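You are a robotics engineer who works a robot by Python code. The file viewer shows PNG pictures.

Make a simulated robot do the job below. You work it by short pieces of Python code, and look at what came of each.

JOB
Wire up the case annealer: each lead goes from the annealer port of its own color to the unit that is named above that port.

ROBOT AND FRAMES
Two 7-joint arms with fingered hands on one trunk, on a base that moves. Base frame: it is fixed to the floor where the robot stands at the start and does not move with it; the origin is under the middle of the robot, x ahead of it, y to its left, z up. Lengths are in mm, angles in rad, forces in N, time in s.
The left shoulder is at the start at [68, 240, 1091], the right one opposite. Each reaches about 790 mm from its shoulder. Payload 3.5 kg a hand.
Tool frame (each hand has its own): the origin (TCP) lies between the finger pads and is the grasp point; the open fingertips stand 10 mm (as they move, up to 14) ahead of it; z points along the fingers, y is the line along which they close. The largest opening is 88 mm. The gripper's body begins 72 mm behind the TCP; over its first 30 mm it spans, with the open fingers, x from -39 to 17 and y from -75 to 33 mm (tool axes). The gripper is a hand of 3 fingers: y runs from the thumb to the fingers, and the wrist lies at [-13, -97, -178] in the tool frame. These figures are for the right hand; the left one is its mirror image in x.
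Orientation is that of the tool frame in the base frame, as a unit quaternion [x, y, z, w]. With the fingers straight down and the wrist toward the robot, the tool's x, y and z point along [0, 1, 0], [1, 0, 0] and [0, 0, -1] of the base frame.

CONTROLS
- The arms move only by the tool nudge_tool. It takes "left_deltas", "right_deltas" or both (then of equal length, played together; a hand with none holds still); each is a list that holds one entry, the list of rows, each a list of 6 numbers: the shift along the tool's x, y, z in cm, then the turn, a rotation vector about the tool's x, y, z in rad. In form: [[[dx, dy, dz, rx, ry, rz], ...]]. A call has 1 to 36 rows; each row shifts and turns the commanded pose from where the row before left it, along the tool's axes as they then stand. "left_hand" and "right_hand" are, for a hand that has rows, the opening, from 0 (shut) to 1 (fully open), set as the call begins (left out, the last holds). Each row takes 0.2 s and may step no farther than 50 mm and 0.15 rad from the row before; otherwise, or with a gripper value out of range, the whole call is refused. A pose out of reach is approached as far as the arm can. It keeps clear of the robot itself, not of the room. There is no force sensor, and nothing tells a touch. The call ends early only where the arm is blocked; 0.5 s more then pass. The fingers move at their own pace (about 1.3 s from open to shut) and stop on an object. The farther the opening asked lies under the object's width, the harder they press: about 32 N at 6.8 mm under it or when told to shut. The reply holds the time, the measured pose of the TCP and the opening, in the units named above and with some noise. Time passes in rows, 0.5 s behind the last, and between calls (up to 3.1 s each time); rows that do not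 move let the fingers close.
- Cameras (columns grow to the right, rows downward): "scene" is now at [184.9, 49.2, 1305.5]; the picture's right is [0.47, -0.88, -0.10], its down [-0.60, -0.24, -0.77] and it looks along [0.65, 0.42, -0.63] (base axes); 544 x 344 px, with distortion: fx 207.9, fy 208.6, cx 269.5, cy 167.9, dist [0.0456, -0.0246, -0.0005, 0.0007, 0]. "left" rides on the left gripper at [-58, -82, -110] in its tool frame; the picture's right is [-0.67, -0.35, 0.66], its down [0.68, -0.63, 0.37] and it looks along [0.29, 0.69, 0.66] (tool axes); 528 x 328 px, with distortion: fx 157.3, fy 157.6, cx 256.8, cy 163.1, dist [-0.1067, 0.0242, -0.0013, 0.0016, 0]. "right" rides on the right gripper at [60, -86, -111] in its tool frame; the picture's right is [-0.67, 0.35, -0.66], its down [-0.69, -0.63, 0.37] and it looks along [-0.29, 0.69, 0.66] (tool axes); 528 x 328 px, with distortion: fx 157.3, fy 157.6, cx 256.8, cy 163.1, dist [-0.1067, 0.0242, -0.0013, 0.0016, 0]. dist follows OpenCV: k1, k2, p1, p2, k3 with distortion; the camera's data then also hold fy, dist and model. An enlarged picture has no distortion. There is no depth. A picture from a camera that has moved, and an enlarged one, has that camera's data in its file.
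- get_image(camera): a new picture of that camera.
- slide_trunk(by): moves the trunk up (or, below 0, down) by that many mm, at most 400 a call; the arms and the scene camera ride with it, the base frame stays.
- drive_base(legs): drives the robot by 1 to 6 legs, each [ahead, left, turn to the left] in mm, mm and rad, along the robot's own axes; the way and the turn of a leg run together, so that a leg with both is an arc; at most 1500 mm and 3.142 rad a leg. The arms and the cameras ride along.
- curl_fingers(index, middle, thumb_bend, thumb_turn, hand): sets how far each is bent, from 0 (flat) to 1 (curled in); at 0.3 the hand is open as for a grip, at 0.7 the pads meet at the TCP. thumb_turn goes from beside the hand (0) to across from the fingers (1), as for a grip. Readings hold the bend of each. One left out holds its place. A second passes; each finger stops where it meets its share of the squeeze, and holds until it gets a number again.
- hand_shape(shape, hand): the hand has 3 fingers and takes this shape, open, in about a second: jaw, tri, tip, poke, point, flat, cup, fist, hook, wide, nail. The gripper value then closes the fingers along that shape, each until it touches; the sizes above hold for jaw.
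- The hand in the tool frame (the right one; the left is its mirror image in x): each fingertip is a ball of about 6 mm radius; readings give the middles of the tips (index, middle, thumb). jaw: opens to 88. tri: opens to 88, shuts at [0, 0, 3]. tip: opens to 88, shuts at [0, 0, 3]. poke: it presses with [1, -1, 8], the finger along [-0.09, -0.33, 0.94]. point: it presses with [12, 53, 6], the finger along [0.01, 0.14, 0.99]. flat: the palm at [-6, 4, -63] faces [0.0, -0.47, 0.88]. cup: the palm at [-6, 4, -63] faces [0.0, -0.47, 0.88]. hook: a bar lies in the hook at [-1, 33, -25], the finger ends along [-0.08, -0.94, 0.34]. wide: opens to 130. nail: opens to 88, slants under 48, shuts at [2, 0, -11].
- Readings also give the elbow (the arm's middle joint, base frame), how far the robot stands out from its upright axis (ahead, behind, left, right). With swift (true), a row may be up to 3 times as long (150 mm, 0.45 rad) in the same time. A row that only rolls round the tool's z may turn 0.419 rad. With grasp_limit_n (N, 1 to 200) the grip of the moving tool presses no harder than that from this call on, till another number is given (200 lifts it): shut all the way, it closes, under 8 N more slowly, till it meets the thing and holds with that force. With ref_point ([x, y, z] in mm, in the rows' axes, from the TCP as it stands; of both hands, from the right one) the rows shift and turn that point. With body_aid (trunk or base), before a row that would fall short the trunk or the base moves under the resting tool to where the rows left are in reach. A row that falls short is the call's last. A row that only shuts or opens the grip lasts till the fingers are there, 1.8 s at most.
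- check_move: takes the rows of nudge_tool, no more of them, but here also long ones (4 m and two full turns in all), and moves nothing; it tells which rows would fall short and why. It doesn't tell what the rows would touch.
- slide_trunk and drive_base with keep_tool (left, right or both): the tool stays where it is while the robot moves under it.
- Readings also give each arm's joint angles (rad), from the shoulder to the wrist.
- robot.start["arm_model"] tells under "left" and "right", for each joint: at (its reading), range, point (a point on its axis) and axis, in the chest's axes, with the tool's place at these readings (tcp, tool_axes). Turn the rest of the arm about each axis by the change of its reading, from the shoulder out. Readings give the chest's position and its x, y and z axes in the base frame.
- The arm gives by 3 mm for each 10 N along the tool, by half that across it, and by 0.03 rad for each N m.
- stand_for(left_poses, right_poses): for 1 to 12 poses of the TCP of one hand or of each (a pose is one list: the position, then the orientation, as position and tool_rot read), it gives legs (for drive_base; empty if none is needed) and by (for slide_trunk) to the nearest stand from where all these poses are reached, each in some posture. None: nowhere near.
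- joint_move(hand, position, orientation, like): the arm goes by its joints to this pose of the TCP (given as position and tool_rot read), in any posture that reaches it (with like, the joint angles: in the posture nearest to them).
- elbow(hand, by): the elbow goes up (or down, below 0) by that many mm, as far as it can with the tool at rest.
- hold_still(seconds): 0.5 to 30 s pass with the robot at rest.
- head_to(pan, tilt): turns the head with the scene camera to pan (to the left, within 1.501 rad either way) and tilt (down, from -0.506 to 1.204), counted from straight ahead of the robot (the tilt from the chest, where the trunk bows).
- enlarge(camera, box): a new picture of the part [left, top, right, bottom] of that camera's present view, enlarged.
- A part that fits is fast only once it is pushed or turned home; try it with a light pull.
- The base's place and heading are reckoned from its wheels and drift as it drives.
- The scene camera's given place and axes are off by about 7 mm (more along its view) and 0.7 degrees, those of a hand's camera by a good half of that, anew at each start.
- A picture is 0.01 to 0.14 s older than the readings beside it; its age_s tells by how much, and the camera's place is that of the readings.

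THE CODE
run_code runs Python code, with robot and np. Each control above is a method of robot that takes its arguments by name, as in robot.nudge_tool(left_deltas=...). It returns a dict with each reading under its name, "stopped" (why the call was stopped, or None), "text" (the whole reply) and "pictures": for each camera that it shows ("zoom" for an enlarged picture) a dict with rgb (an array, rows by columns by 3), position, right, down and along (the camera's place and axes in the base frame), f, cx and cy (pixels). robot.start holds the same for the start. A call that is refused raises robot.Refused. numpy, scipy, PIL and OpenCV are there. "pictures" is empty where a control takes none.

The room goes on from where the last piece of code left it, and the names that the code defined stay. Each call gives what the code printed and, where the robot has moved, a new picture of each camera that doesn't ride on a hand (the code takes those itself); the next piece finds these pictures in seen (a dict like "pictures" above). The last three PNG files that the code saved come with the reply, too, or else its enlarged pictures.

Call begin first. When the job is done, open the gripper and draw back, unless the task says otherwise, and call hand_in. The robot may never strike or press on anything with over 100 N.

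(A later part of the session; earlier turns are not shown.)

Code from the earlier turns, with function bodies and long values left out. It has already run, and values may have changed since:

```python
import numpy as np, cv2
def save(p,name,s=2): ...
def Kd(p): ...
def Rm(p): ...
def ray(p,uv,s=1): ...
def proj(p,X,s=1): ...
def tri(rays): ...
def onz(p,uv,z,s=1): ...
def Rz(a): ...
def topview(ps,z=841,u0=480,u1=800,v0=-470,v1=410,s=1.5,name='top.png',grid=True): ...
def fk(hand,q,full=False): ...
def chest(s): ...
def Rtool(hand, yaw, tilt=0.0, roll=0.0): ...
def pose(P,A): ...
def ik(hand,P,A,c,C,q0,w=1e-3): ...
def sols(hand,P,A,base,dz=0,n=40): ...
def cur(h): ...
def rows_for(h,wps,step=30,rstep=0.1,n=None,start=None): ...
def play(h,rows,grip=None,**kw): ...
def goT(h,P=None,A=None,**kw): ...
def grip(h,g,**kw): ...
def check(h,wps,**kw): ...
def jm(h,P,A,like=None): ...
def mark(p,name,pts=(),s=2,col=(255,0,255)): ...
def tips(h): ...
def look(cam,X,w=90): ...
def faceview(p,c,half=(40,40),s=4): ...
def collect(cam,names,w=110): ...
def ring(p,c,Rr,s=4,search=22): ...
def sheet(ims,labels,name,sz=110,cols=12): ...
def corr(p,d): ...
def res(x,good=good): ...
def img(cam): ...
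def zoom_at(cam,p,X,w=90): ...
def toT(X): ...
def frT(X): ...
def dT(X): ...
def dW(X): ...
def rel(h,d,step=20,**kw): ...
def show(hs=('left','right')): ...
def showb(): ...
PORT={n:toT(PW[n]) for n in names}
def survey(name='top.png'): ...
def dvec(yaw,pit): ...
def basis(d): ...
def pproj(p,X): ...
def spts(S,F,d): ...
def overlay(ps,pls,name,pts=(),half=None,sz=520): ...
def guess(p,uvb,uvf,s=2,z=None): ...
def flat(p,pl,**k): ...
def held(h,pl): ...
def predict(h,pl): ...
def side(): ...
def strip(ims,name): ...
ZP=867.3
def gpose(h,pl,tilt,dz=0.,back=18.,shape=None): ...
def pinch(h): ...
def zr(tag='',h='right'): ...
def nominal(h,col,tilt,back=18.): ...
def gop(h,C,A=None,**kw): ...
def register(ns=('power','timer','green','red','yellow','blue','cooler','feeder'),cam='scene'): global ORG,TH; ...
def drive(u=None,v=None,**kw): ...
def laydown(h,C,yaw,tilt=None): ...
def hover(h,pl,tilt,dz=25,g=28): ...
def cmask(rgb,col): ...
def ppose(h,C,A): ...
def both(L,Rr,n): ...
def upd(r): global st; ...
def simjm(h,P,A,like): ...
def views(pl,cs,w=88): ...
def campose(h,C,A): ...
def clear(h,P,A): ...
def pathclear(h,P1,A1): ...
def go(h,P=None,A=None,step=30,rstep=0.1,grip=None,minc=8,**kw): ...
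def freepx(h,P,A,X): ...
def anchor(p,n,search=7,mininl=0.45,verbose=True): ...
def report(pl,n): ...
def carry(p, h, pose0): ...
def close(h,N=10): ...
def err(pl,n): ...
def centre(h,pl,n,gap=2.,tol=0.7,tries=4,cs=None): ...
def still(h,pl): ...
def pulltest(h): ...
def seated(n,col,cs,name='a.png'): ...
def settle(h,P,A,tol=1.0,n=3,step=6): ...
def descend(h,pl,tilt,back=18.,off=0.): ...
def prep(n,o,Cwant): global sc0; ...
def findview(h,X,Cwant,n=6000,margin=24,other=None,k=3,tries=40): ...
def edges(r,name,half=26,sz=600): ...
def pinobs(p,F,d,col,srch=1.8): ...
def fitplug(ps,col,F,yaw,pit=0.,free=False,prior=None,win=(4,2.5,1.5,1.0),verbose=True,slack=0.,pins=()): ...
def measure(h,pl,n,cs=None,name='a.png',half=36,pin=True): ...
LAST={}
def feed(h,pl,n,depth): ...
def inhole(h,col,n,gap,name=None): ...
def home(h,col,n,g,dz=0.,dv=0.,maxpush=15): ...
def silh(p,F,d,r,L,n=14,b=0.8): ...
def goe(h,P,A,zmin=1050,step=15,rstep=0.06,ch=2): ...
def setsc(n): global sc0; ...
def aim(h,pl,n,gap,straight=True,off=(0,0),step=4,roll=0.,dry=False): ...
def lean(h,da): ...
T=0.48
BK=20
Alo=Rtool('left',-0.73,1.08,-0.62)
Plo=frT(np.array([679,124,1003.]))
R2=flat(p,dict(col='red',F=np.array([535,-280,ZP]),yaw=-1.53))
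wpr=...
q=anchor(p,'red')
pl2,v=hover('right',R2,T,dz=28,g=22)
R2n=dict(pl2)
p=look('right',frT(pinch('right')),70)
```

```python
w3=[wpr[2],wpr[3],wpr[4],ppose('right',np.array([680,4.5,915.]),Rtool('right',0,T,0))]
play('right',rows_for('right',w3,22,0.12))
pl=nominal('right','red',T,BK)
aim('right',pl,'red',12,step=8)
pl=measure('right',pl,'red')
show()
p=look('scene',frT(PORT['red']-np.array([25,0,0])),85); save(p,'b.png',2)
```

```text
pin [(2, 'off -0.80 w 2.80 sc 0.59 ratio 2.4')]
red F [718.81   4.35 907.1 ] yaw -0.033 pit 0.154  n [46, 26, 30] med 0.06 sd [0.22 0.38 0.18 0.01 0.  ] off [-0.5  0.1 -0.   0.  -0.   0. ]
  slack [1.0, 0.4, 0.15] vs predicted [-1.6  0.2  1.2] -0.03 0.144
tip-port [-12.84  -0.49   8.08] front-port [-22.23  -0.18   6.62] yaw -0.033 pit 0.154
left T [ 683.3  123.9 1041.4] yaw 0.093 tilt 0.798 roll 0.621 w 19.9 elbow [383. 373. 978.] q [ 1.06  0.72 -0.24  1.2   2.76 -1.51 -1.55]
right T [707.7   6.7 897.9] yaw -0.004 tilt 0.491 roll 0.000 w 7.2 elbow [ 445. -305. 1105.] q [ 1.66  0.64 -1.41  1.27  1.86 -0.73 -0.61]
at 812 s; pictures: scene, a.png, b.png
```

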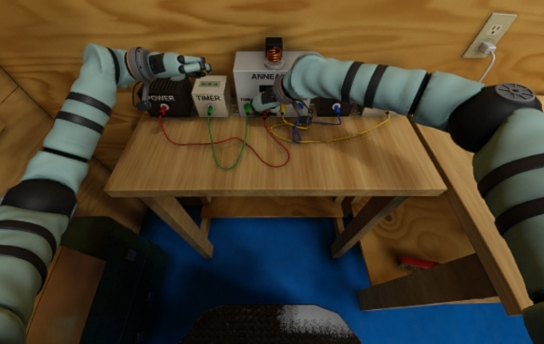

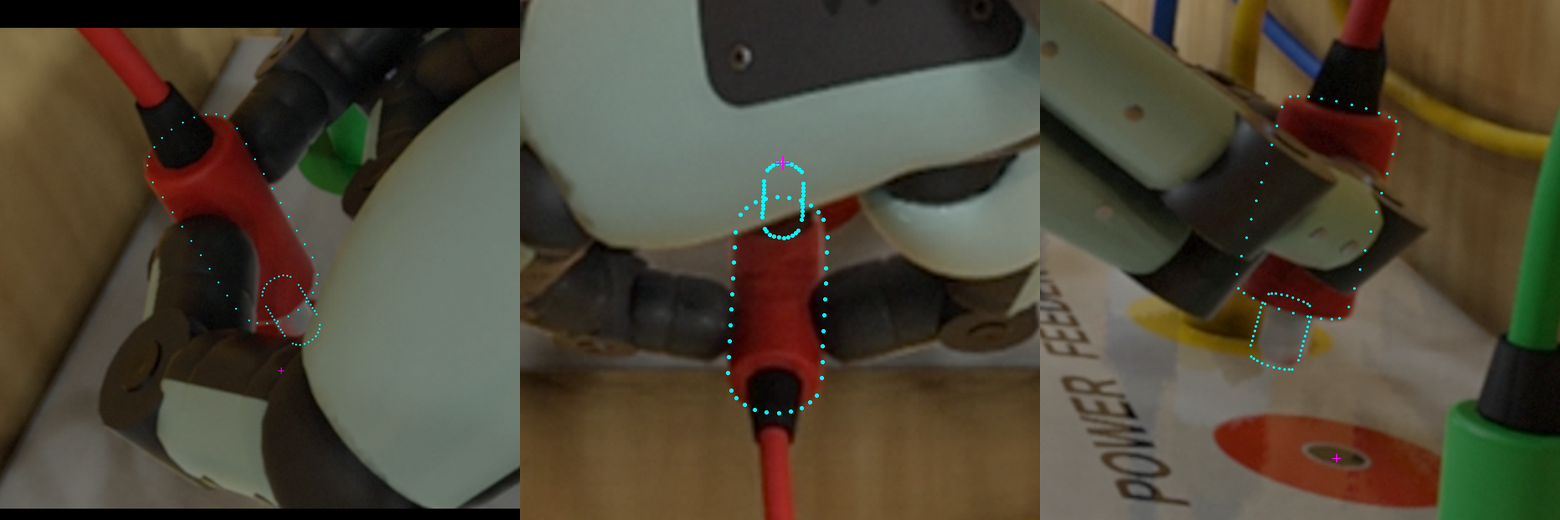

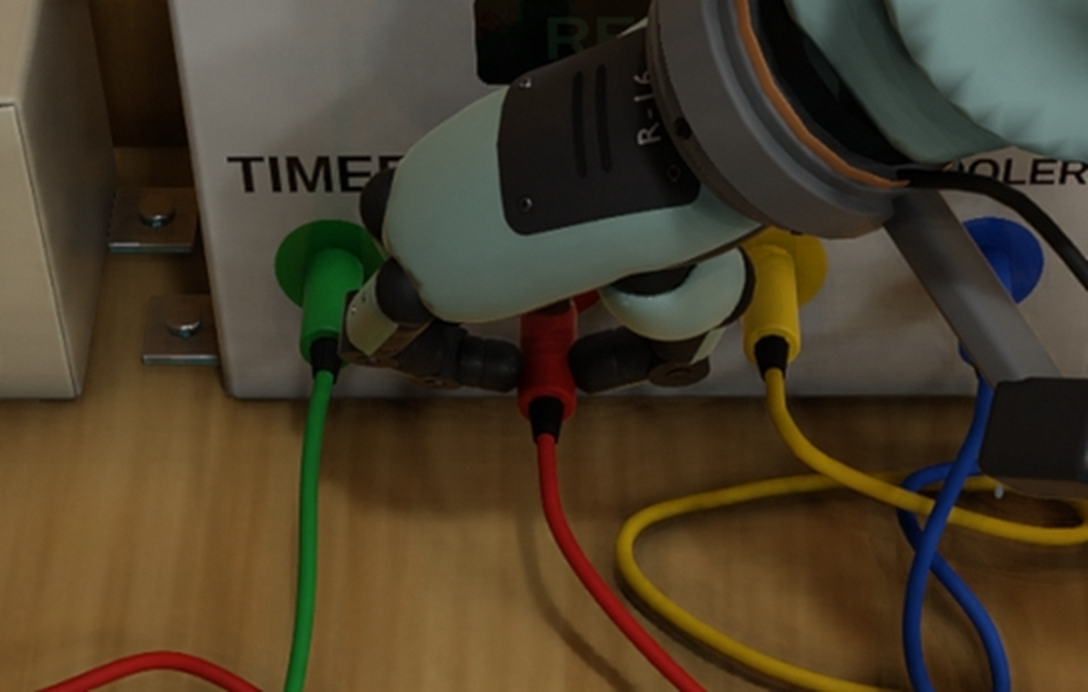

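```python
aim('right',pl,'red',5)
pl=measure('right',pl,'red')
show(); P,A=cur('right'); print(clear('right',P,A), clear('right',P+dW(np.array([10.,0,0])),A))
p=look('scene',frT(PORT['red']-np.array([25,0,0])),85); save(p,'b.png',2)
```

```text
pin [(2, 'off -0.75 w 2.65 sc 0.35 ratio 1.4')]
red F [727.77   5.06 899.6 ] yaw 0.001 pit -0.016  n [42, 38, 36] med 0.05 sd [0.22 0.37 0.24 0.01 0.01] off [ 1.7 -0.1  0.2  0.2  0.   0. ]
  slack [1.0, 0.4, 0.15] vs predicted [ 1.3 -0.2  0.1] -0.004 -0.016
tip-port [-3.77  0.53 -1.03] front-port [-13.27   0.53  -0.87] yaw 0.001 pit -0.016
left T [ 683.1  123.9 1041.5] yaw 0.093 tilt 0.798 roll 0.621 w 19.9 elbow [383. 373. 978.] q [ 1.06  0.72 -0.24  1.2   2.76 -1.51 -1.55]
right T [714.    7.2 892.1] yaw 0.033 tilt 0.336 roll 0.002 w 7.2 elbow [ 448. -275. 1090.] q [ 1.64  0.54 -1.31  1.01  2.15 -0.98 -0.8 ]
(16.9, 'flange', 'annealer') (7.6, 'flange', 'annealer')
at 813 s; pictures: scene, a.png, b.png
```

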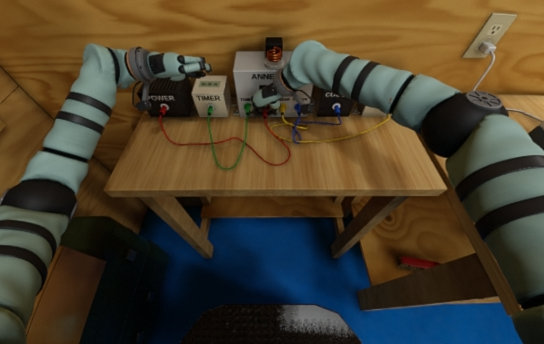

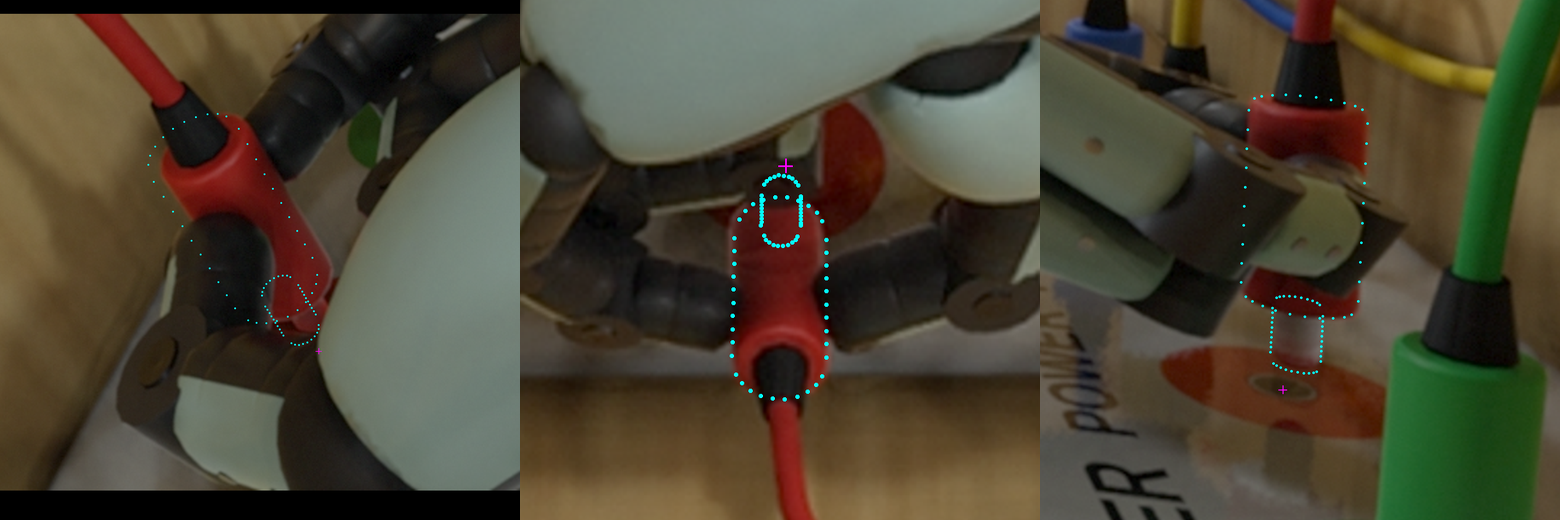

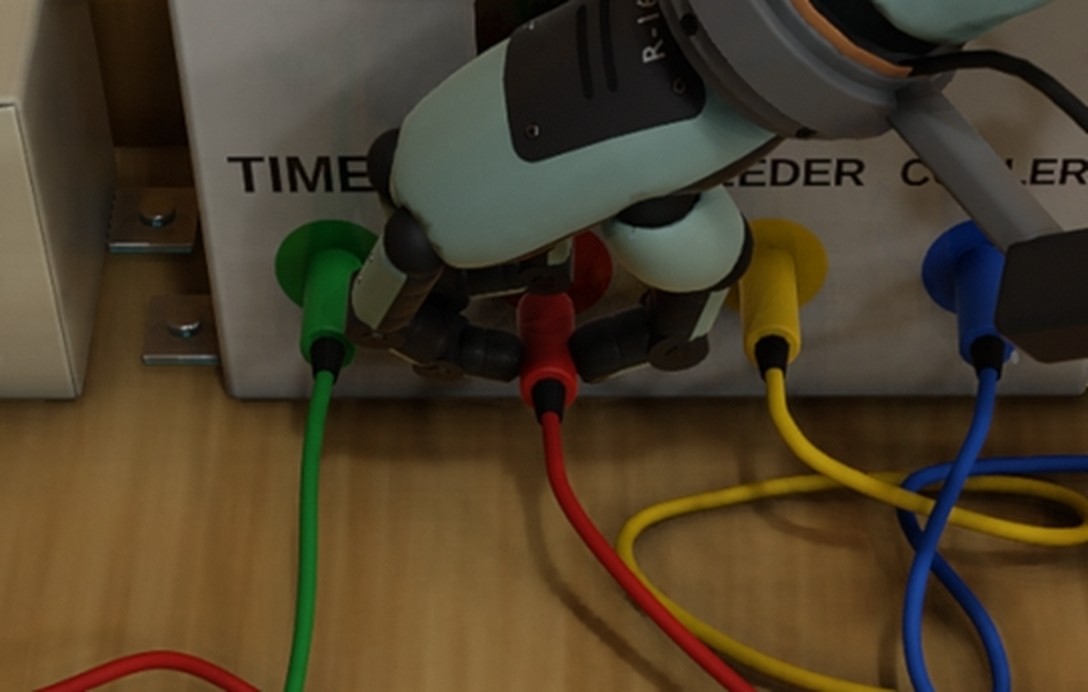

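```python
NOFRONT=True
pl=feed('right',pl,'red',4.5)
g=inhole('right','red','red',6,'a.png')
show(); print(clear('right',*cur('right')))
```

```text
pin [(2, 'off 1.10 w 2.80 sc 0.52 ratio 2.0')]
red F [729.57   5.05 899.98] yaw 0.022 pit -0.020  n [34, 23, 14] med 0.08 sd [0.31 0.42 0.19 0.01 0.  ] off [ 0.3  0.6 -0.2  0.2 -0.   0. ]
  slack [1.0, 0.4, 0.15] vs predicted [-1.8  0.6 -1.4] 0.023 -0.013
tip-port [-1.97  0.72 -0.68] front-port [-11.47   0.51  -0.49] yaw 0.022 pit -0.020
  pin [(2, 'off 0.95 w 2.80 sc 0.45 ratio 1.6')]
red F [727.61   3.76 900.76] yaw 0.002 pit 0.001  n [34, 25, 12] med 0.05 sd [0.36 0.39 0.27 0.01 0.01] off [ 0.7  0.2 -0.   0.3 -0.   0. ]
  slack [1.0, 0.4, 0.15] vs predicted [ 1.  -0.5  1.1] -0.02 0.02
tip-port [-3.92 -0.76  0.29] front-port [-13.42  -0.78   0.29] yaw 0.002 pit 0.001
  pin [(2, 'off 0.80 w 2.80 sc 0.50 ratio 2.0')]
red F [730.05   5.54 900.38] yaw 0.017 pit -0.018  n [34, 26, 14] med 0.07 sd [0.33 0.39 0.19 0.01 0.  ] off [ 0.7 -0.1 -0.   0.2 -0.   0. ]
  slack [1.0, 0.4, 0.15] vs predicted [-0.7  0.8  0.9] 0.014 -0.018
tip-port [-1.48  1.17 -0.26] front-port [-10.98   1.01  -0.1 ] yaw 0.017 pit -0.018
  pin [(2, 'off 1.20 w 2.65 sc 0.53 ratio 1.9')]
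red F [729.24   5.04 900.63] yaw 0.028 pit -0.022  n [34, 26, 15] med 0.06 sd [0.32 0.41 0.19 0.01 0.  ] off [ 0.5 -0.8  0.1  0.1  0.   0. ]
  slack [1.0, 0.4, 0.15] vs predicted [ 1.1 -0.3 -0.7] 0.012 -0.005
tip-port [-2.3   0.76 -0.06] front-port [-11.79   0.5    0.15] yaw 0.028 pit -0.022
fed [718.    6.1 903.3] [2.8, 8.7, -10.8] [2.9, -13.2, -11.3] 7.8
red F [733.99   4.25 900.23] yaw 0.001 pit -0.047  n [33, 26, 16] med 0.06 sd [0.49 0.4  0.52 0.01 0.01] off [ 0.3  0.3  0.   0.1 -0.1 -0. ]
  slack [1.0, 0.4, 0.6] vs predicted [-3.  -1.  -0.8] -0.029 -0.027
tip-port [ 2.45 -0.28 -0.69] front-port [-7.04 -0.29 -0.24] yaw 0.001 pit -0.047
t 817.1
  gap 7.23 yaw -0.001 pit -0.042 pinch [-23.1   1.5   2.9] w 7.8
left T [ 680.6  121.9 1041.7] yaw 0.093 tilt 0.798 roll 0.621 w 19.9 elbow [383. 373. 978.] q [ 1.06  0.72 -0.24  1.2   2.76 -1.51 -1.55]
right T [723.7   6.8 893.4] yaw 0.034 tilt 0.348 roll -0.000 w 7.8 elbow [ 448. -273. 1087.] q [ 1.64  0.52 -1.29  0.97  2.15 -0.99 -0.83]
(9.8, 'flange', 'annealer')
at 817 s; pictures: scene, b.png, a.png
```

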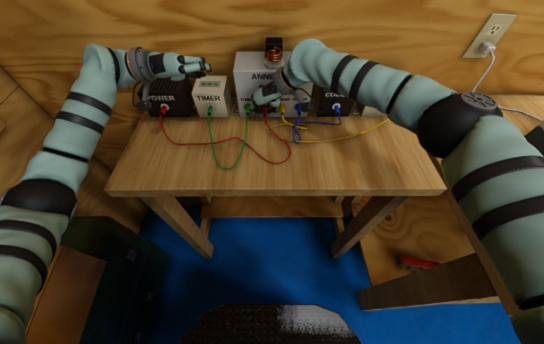

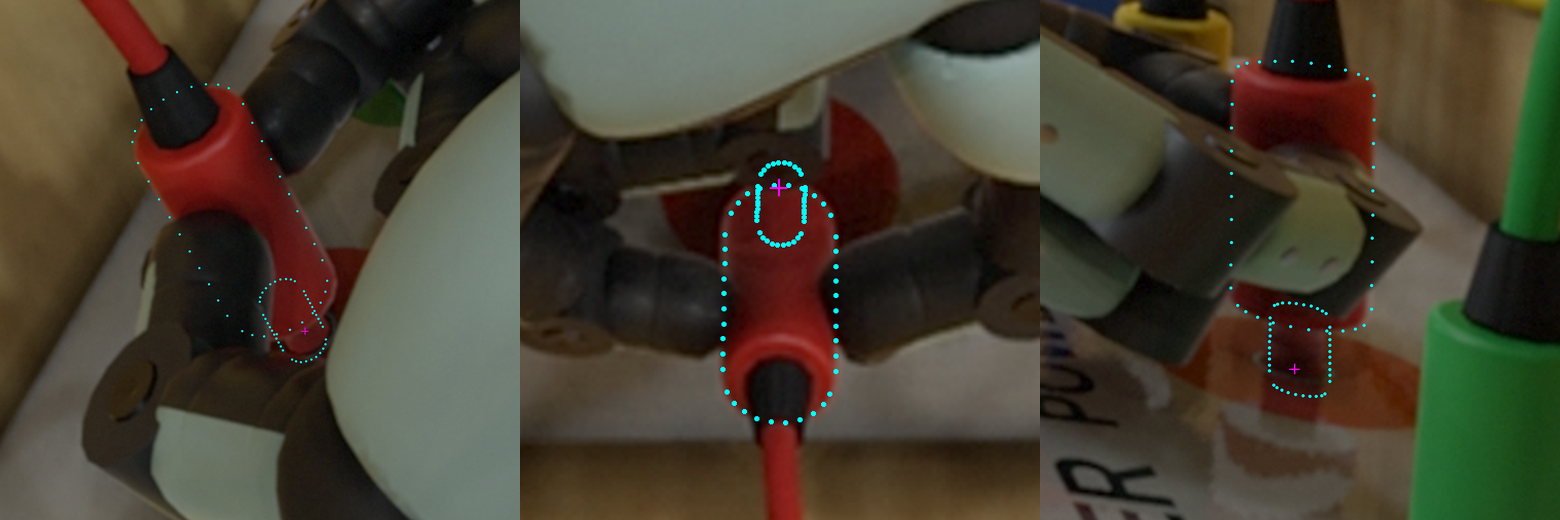

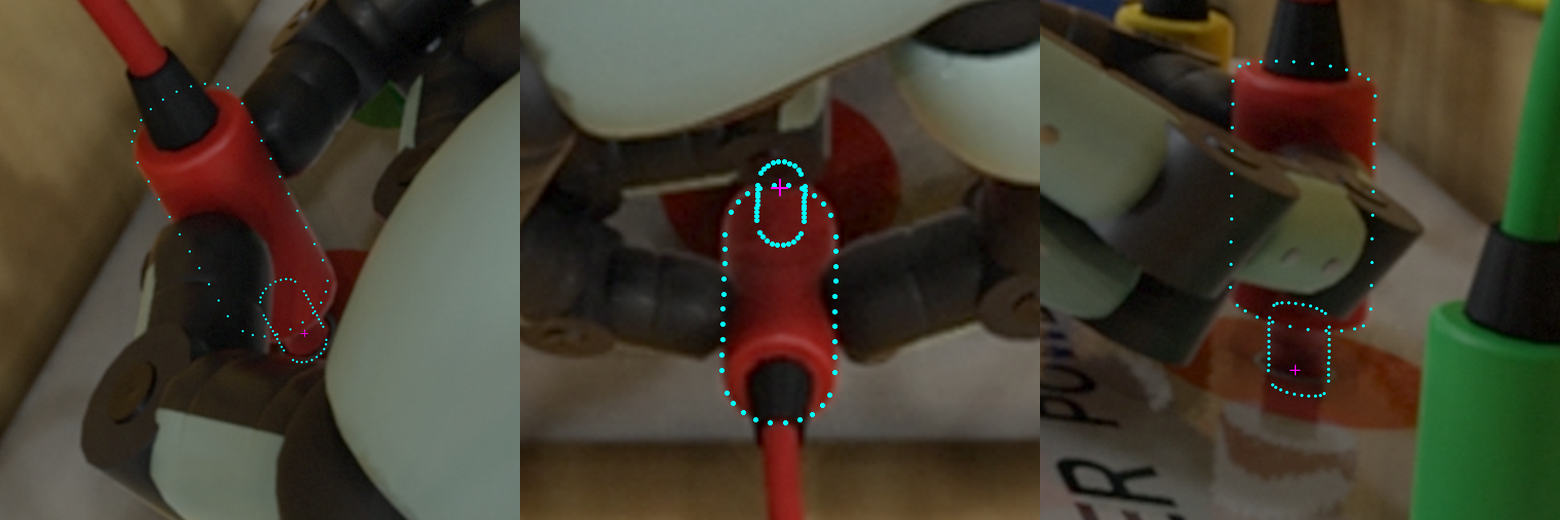

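```python
lean('right',0.07)
g=inhole('right','red','red',7)
rel('right',[2,0,-0.6],step=1.5,minc=2)
g=inhole('right','red','red',6,'a.png')
show(); print(clear('right',*cur('right')))
```

```text
gap 6.75 yaw 0.025 pit -0.029 pinch [-24.8  -0.5   2.5] w 7.5
  gap 6.75 yaw 0.042 pit -0.016 pinch [-23.9   0.3   2.3] w 7.2
left T [ 680.8  121.7 1041.7] yaw 0.093 tilt 0.798 roll 0.621 w 19.9 elbow [384. 371. 984.] q [ 1.06  0.72 -0.25  1.2   2.76 -1.51 -1.56]
right T [723.5   5.5 893.3] yaw 0.030 tilt 0.419 roll 0.001 w 7.2 elbow [ 446. -283. 1095.] q [ 1.64  0.56 -1.33  1.05  2.08 -0.88 -0.82]
(18.2, 'flange', 'annealer')
at 819 s; pictures: scene, a.png
```

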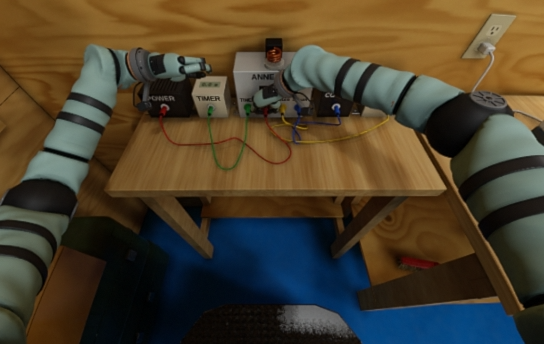

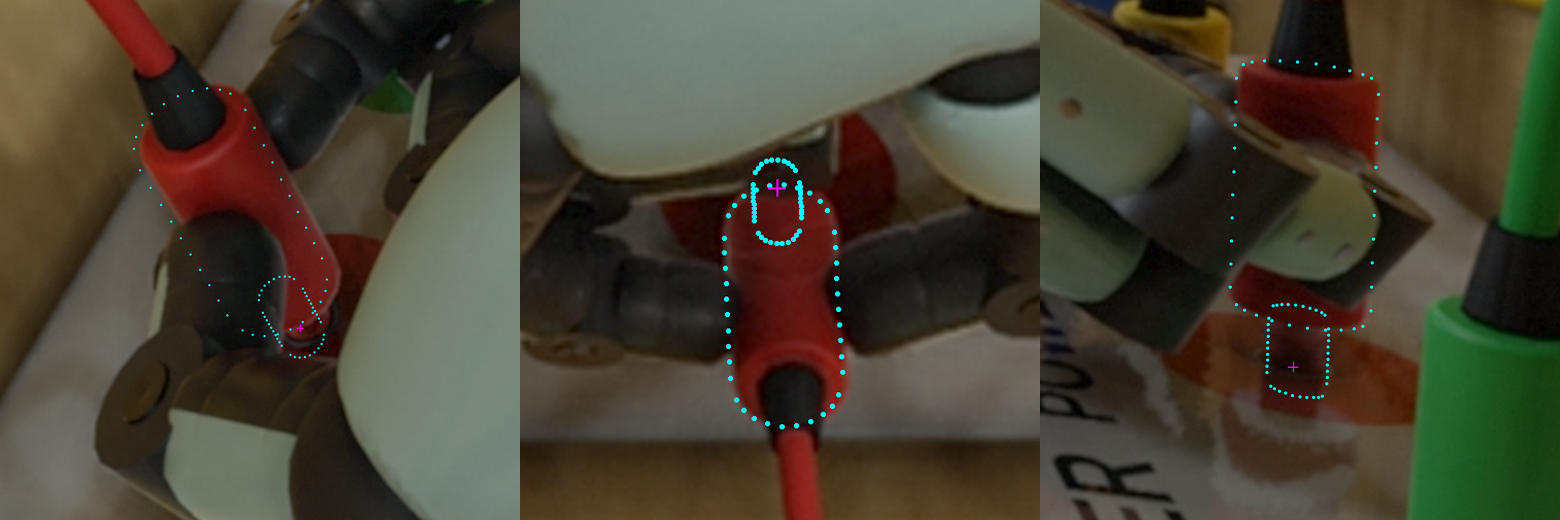

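```python
rel('right',[2.5,0.7,-0.3],step=1.5,minc=2)
g=inhole('right','red','red',5.5)
lean('right',0.12)
g=inhole('right','red','red',g,'a.png')
show(); print(clear('right',*cur('right')))
```

```text
gap 5.04 yaw 0.017 pit 0.014 pinch [-22.2  -0.2   3.3] w 7.5
  gap 4.38 yaw 0.014 pit 0.012 pinch [-20.4  -0.2   1.9] w 7.6
left T [ 680.6  121.7 1041.9] yaw 0.093 tilt 0.798 roll 0.621 w 19.9 elbow [384. 371. 984.] q [ 1.06  0.72 -0.25  1.2   2.76 -1.51 -1.56]
right T [728.1   5.1 893.7] yaw 0.032 tilt 0.537 roll 0.002 w 7.6 elbow [ 445. -295. 1095.] q [ 1.63  0.6  -1.37  1.16  1.91 -0.74 -0.8 ]
(25.0, 'thenar', 'annealer')
at 820 s; pictures: scene, a.png
```

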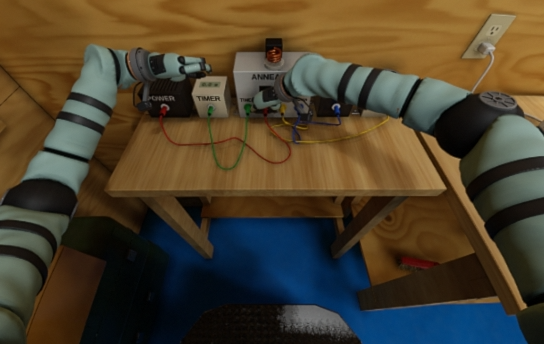

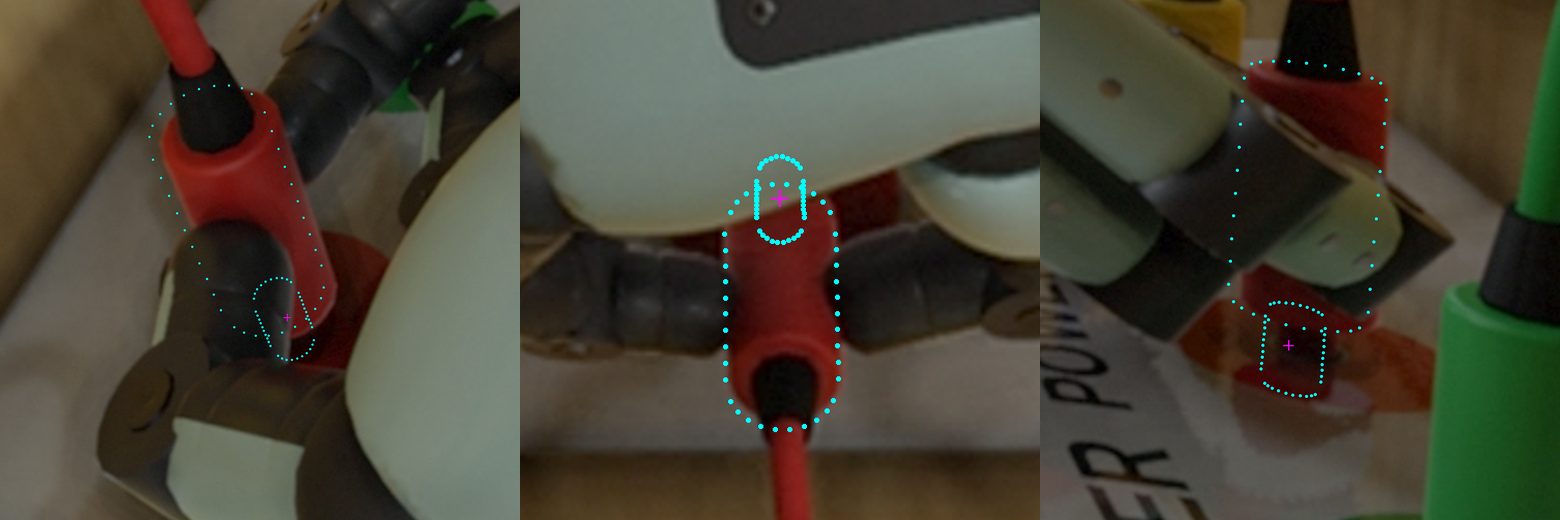

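```python
grip('right',0.,grasp_limit_n=30)
g=4.6
for d in (4,3,2):
    rel('right',[d,0,0],step=1.5,minc=1.5)
    g=inhole('right','red','red',max(g-d*0.8,0.3),'a.png')
    if g<0.9: break
show()
```

```text
gap 3.64 yaw -0.054 pit 0.006 pinch [-20.1   2.3   3.5] w 5.4
  gap 0.89 yaw -0.049 pit 0.026 pinch [-16.1   2.4   3.3] w 5.3
left T [ 681.7  125.1 1040.5] yaw 0.094 tilt 0.799 roll 0.621 w 19.9 elbow [386. 369. 979.] q [ 1.06  0.72 -0.25  1.19  2.76 -1.52 -1.56]
right T [732.4   7.8 895.1] yaw 0.036 tilt 0.535 roll 0.001 w 5.3 elbow [ 445. -292. 1090.] q [ 1.62  0.58 -1.35  1.11  1.94 -0.75 -0.83]
at 822 s; pictures: scene, a.png
```

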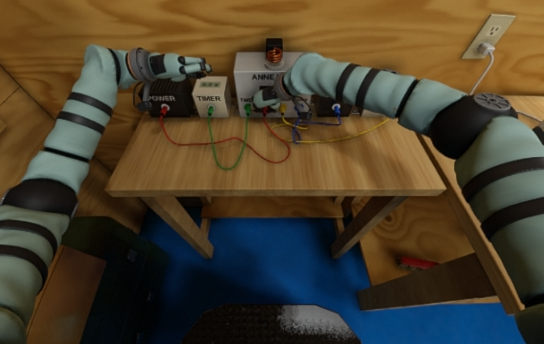

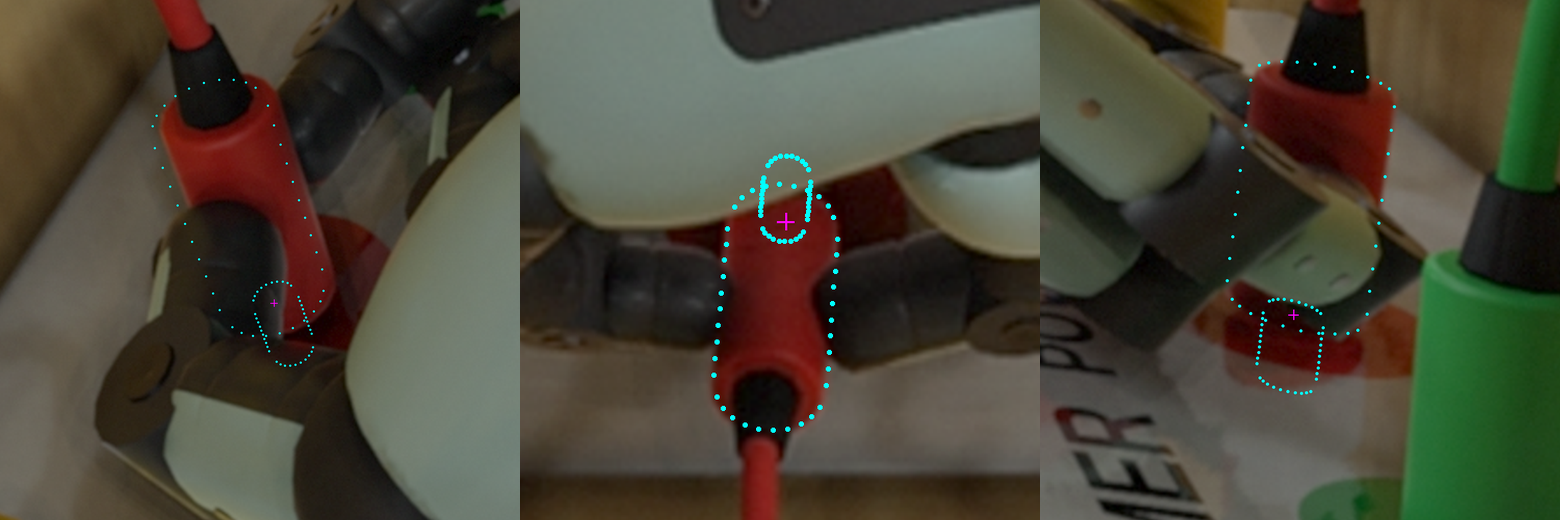

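```python
rel('right',[1.5,-0.7,0],step=1.5,minc=1.5)
g=inhole('right','red','red',0.3)
rel('right',[-3,0,0],step=1.5,minc=1.5)
pulltest('right')
rel('right',[-10,0,35],minc=1.5)
rel('right',[-45,-50,40])
_=seated('red','red',('scene','left','right'))
show()
```

```text
gap -0.59 yaw -0.035 pit 0.018 pinch [-14.2   1.1   2.4] w 4.7
light [726.    4.2 902.4] [3.0, 8.8, -9.7] [1.3, -13.2, -12.1] 8.1
pulled [721.7   2.2 902.4] [2.2, 8.5, -9.7] [1.3, -13.2, -12.1] 8.2
open [722.2   3.4 901.6] [1.9, 17.5, -10.0] [0.6, -16.3, -12.2] 20.6
red F [741.03   4.36 900.52] yaw 0.051 pit 0.036  n [23, 40, 31] med 0.16 sd [0.22 0.28 0.19 0.01 0.01] off [ 0.  0.  0. -0.  0. -0.]
red [0.15, 0.15, 0.15] gap -0.00
left T [ 681.6  122.9 1041.3] yaw 0.091 tilt 0.799 roll 0.620 w 19.9 elbow [386. 374. 982.] q [ 1.06  0.72 -0.24  1.2   2.76 -1.51 -1.55]
right T [674.  -44.6 968.4] yaw 0.031 tilt 0.537 roll 0.001 w 20.6 elbow [ 420. -374. 1153.] q [ 1.74  0.92 -1.4   1.58  1.9  -0.77 -0.56]
at 832 s; pictures: scene, a.png
```

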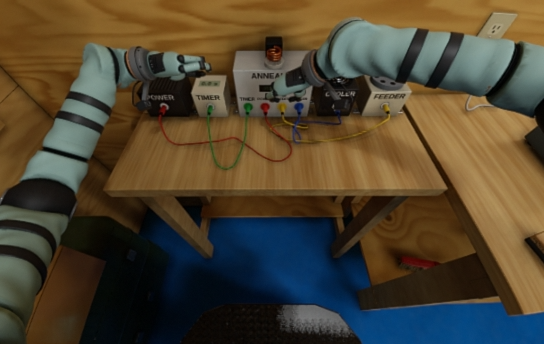

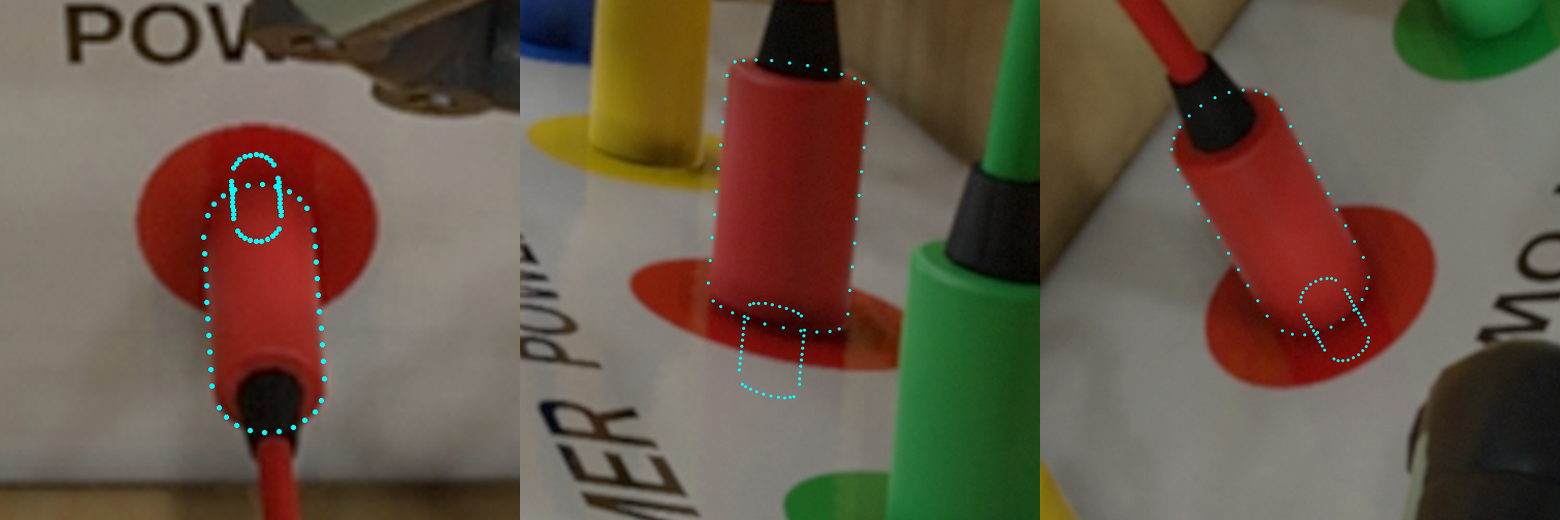

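```python
goe('right',frT(np.array([600,-230,1020.])),Rtool('right',0.0,0.55,0),zmin=1040)
p=look('left',frT(PORT['red']-np.array([15,25,0])),110); save(p,'b.png',2)
res={}
for n,c in (('green','green'),('red','red'),('yellow','yellow'),('blue','blue')):
    try: _=seated(n,c,('scene','right'),name='c_%s.png'%n)
    except Exception as e: print(n,'ERR',e)
from PIL import Image
ims=[Image.open('c_%s.png'%n).resize((700,350)) for n in ('green','red','yellow','blue')]
W=Image.new('RGB',(1400,700))
for i,m in enumerate(ims): W.paste(m,((i%2)*700,(i//2)*350))
W.save('a.png'); save(p,'b.png',2)
show()
```

```text
green F [741.21  54.55 900.47] yaw -0.004 pit -0.013  n [24, 35] med 0.06 sd [0.37 0.36 0.28 0.02 0.01] off [-0.  0.  0.  0.]
green [0.15, 0.15] gap -0.03
red F [741.26   4.29 900.35] yaw 0.050 pit 0.027  n [25, 33] med 0.15 sd [0.37 0.36 0.34 0.02 0.02] off [0. 0. 0. 0.]
red [0.15, 0.15] gap -0.23
yellow F [741.75 -45.48 900.39] yaw 0.003 pit -0.012  n [22, 30] med 0.16 sd [0.41 0.38 0.37 0.02 0.02] off [0. 0. 0. 0.]
yellow [0.15, 0.15] gap -0.59
blue F [740.73 -95.12 900.88] yaw -0.042 pit 0.004  n [23, 32] med 0.03 sd [0.34 0.34 0.34 0.02 0.02] off [ 0.  0.  0. -0.]
blue [0.15, 0.15] gap 0.01
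left T [ 682.   123.2 1041.7] yaw 0.093 tilt 0.799 roll 0.619 w 19.9 elbow [387. 371. 981.] q [ 1.06  0.72 -0.25  1.2   2.76 -1.51 -1.55]
right T [ 596.8 -232.5 1019.8] yaw -0.005 tilt 0.552 roll 0.003 w 20.6 elbow [ 283. -507. 1179.] q [ 1.59  1.55 -1.23  1.94  2.25 -0.87 -0.87]
at 838 s; pictures: scene, c_blue.png, a.png, b.png
```

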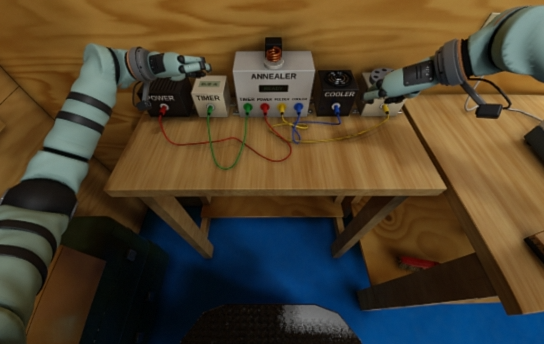

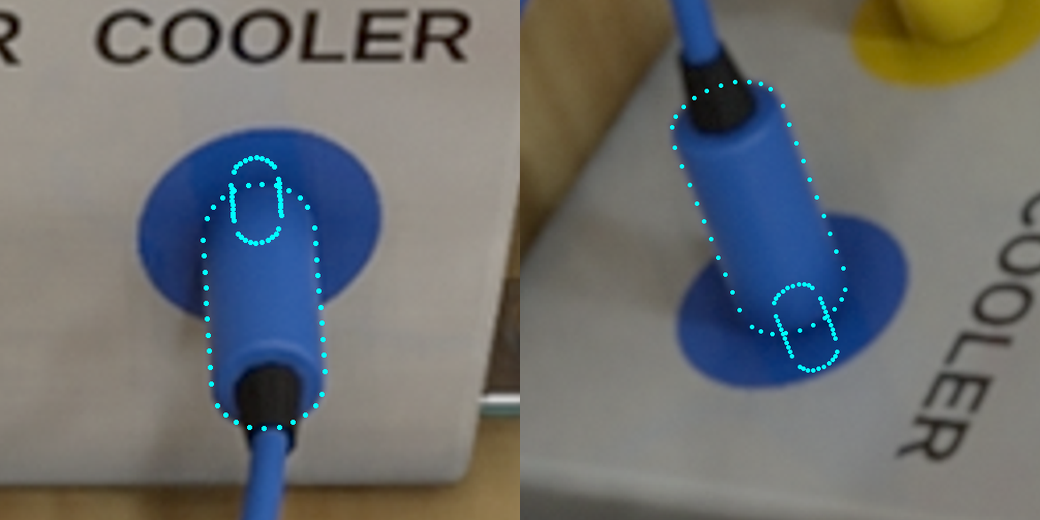

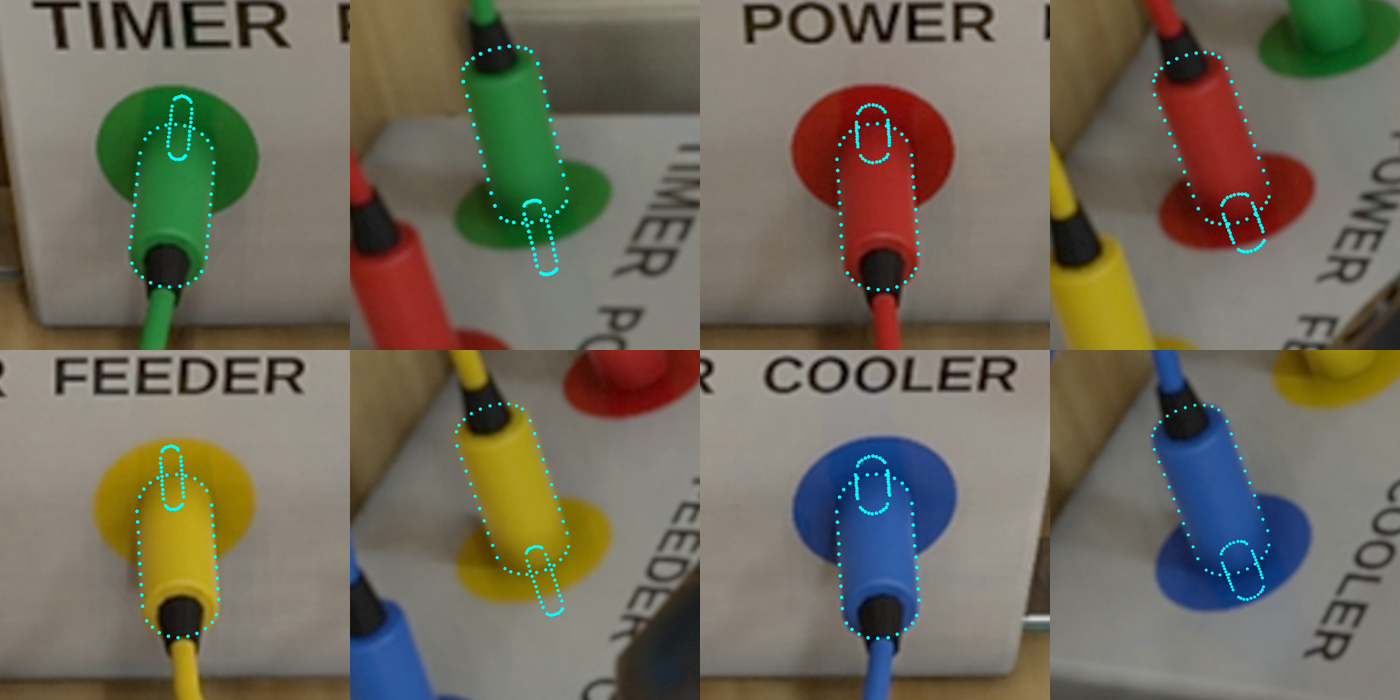

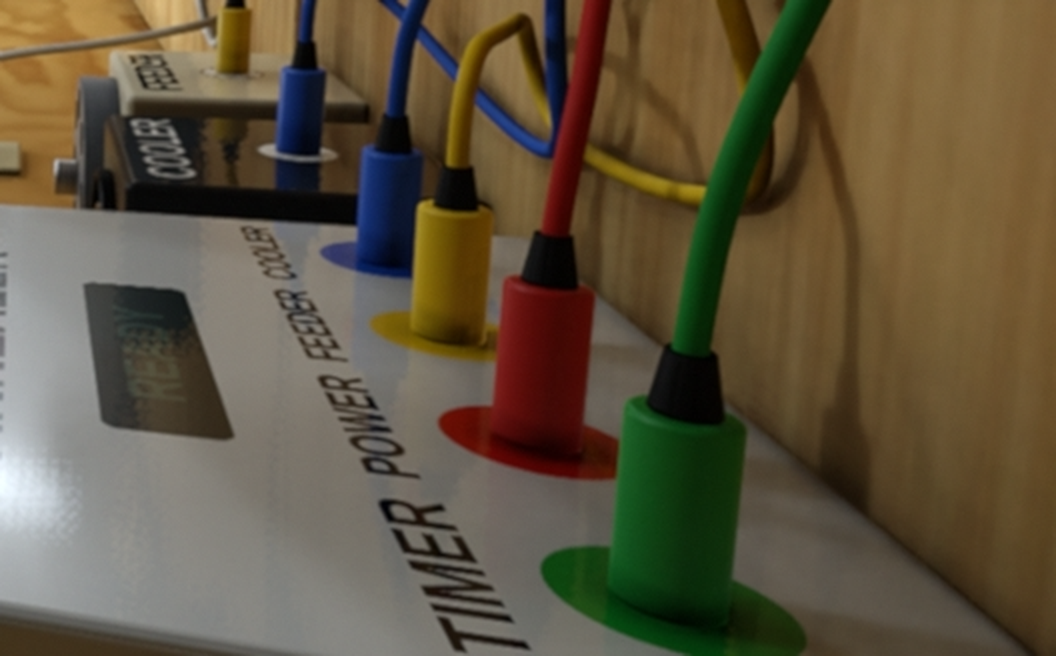

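```python
NOFRONT=False
rel('left',[-50,20,25])
go('left',frT(np.array([545,300,1060.])),Rtool('left',0.,0.5,0))
goe('right',frT(np.array([530,-330,1060.])),Rtool('right',0.0,0.5,0),zmin=1040)
grip('left',1.0); grip('right',1.0)
upd(robot.hold_still(seconds=3))
show()
L=(('power','red'),('timer','green'),('cooler','blue'),('feeder','yellow'))
for n,c in L:
    try: _=seated(n,c,('scene',),name='c_%s.png'%n)
    except Exception as e: print(n,'ERR',e)
W=Image.new('RGB',(1400,350))
for i,(n,c) in enumerate(L): W.paste(Image.open('c_%s.png'%n).resize((350,350)),(i*350,0))
W.save('a.png')
p=look('scene',frT(np.array([690,-20,900.])),440); save(p,'b.png',2.5)
```

```text
left T [ 541.8  300.6 1060.1] yaw -0.005 tilt 0.499 roll 0.001 w 83.1 elbow [ 236.  522. 1098.] q [ 0.68  1.49  0.    1.91  2.44 -1.52 -0.68]
right T [ 531.6 -328.6 1060.6] yaw -0.005 tilt 0.506 roll 0.002 w 81.6 elbow [ 186. -530. 1201.] q [ 1.51  1.88 -1.14  1.96  2.68 -1.1  -1.13]
red F [740.15 298.84 901.95] yaw -0.042 pit 0.038  n [66] med 0.08 sd [0.63 0.33 0.4  0.02 0.02] off [ 0. -0.]
power [0.15] gap 0.07
green F [741.4  164.39 900.95] yaw -0.024 pit 0.027  n [66] med 0.04 sd [0.7  0.24 0.46 0.01 0.02] off [-0. -0.]
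timer [0.15] gap -0.45
blue F [ 741.3  -205.5   900.35] yaw -0.004 pit 0.051  n [66] med 0.08 sd [0.69 0.26 0.45 0.01 0.03] off [-0. -0.]
cooler [0.15] gap -0.45
yellow F [ 740.78 -345.    900.98] yaw -0.023 pit -0.011  n [66] med 0.10 sd [0.6  0.35 0.39 0.02 0.02] off [0. 0.]
feeder [0.15] gap -0.22
Traceback (most recent call last):
  File "code169", line 15, in <module>
    p=look('scene',frT(np.array([690,-20,900.])),440); save(p,'b.png',2.5)
                                                       ~~~~^^^^^^^^^^^^^^^
  File "code2", line 7, in save
    im=Image.fromarray(p['rgb']); im=im.resize((im.width*s,im.height*s),Image.LANCZOS); im.save(name)
                                     ~~~~~~~~~^^^^^^^^^^^^^^^^^^^^^^^^^^^^^^^^^^^^^^^^
TypeError: 'float' object cannot be interpreted as an integer
at 861 s; pictures: scene, c_cooler.png, c_feeder.png, a.png
```

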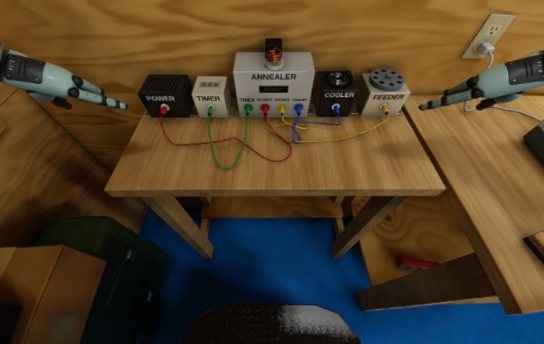

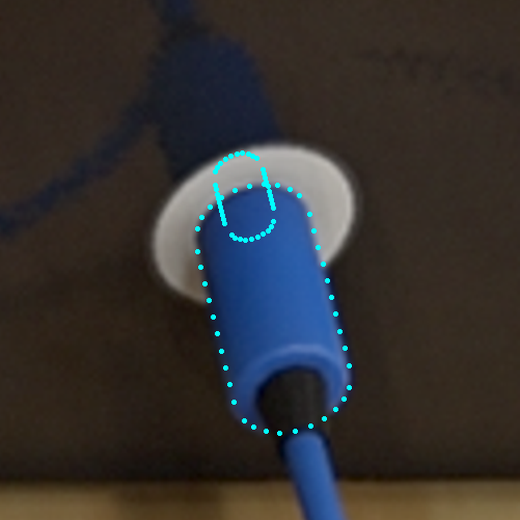

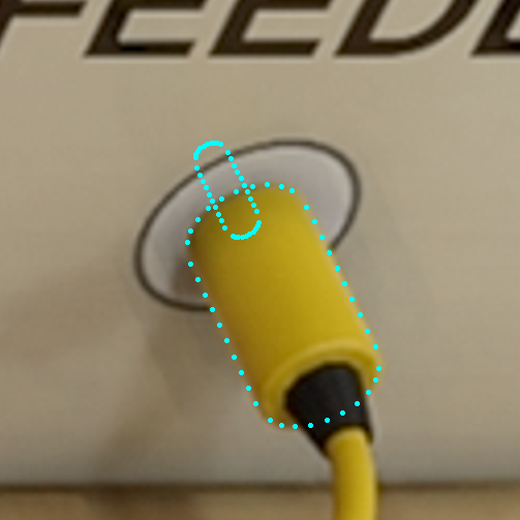

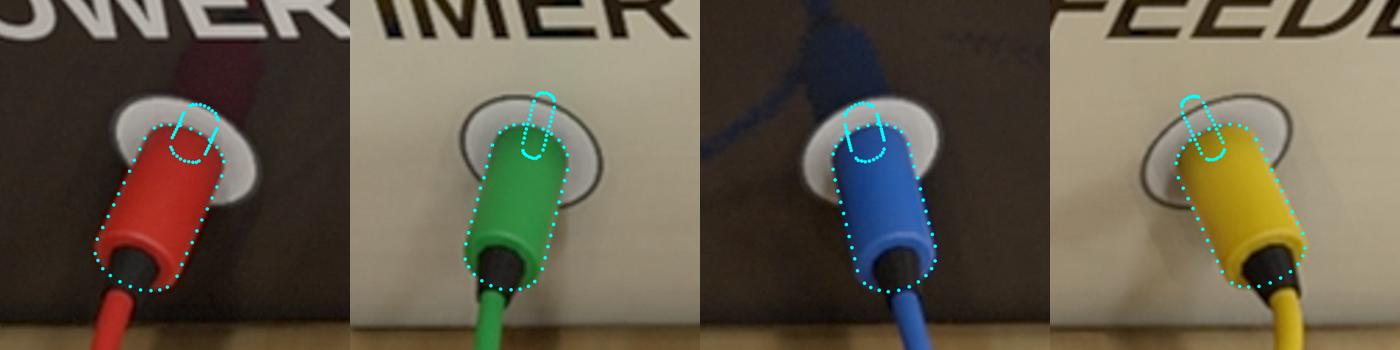

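```python
p=look('scene',frT(np.array([690,-20,900.])),440); save(p,'b.png',3)
```

```text
at 863 s; pictures: b.png
```

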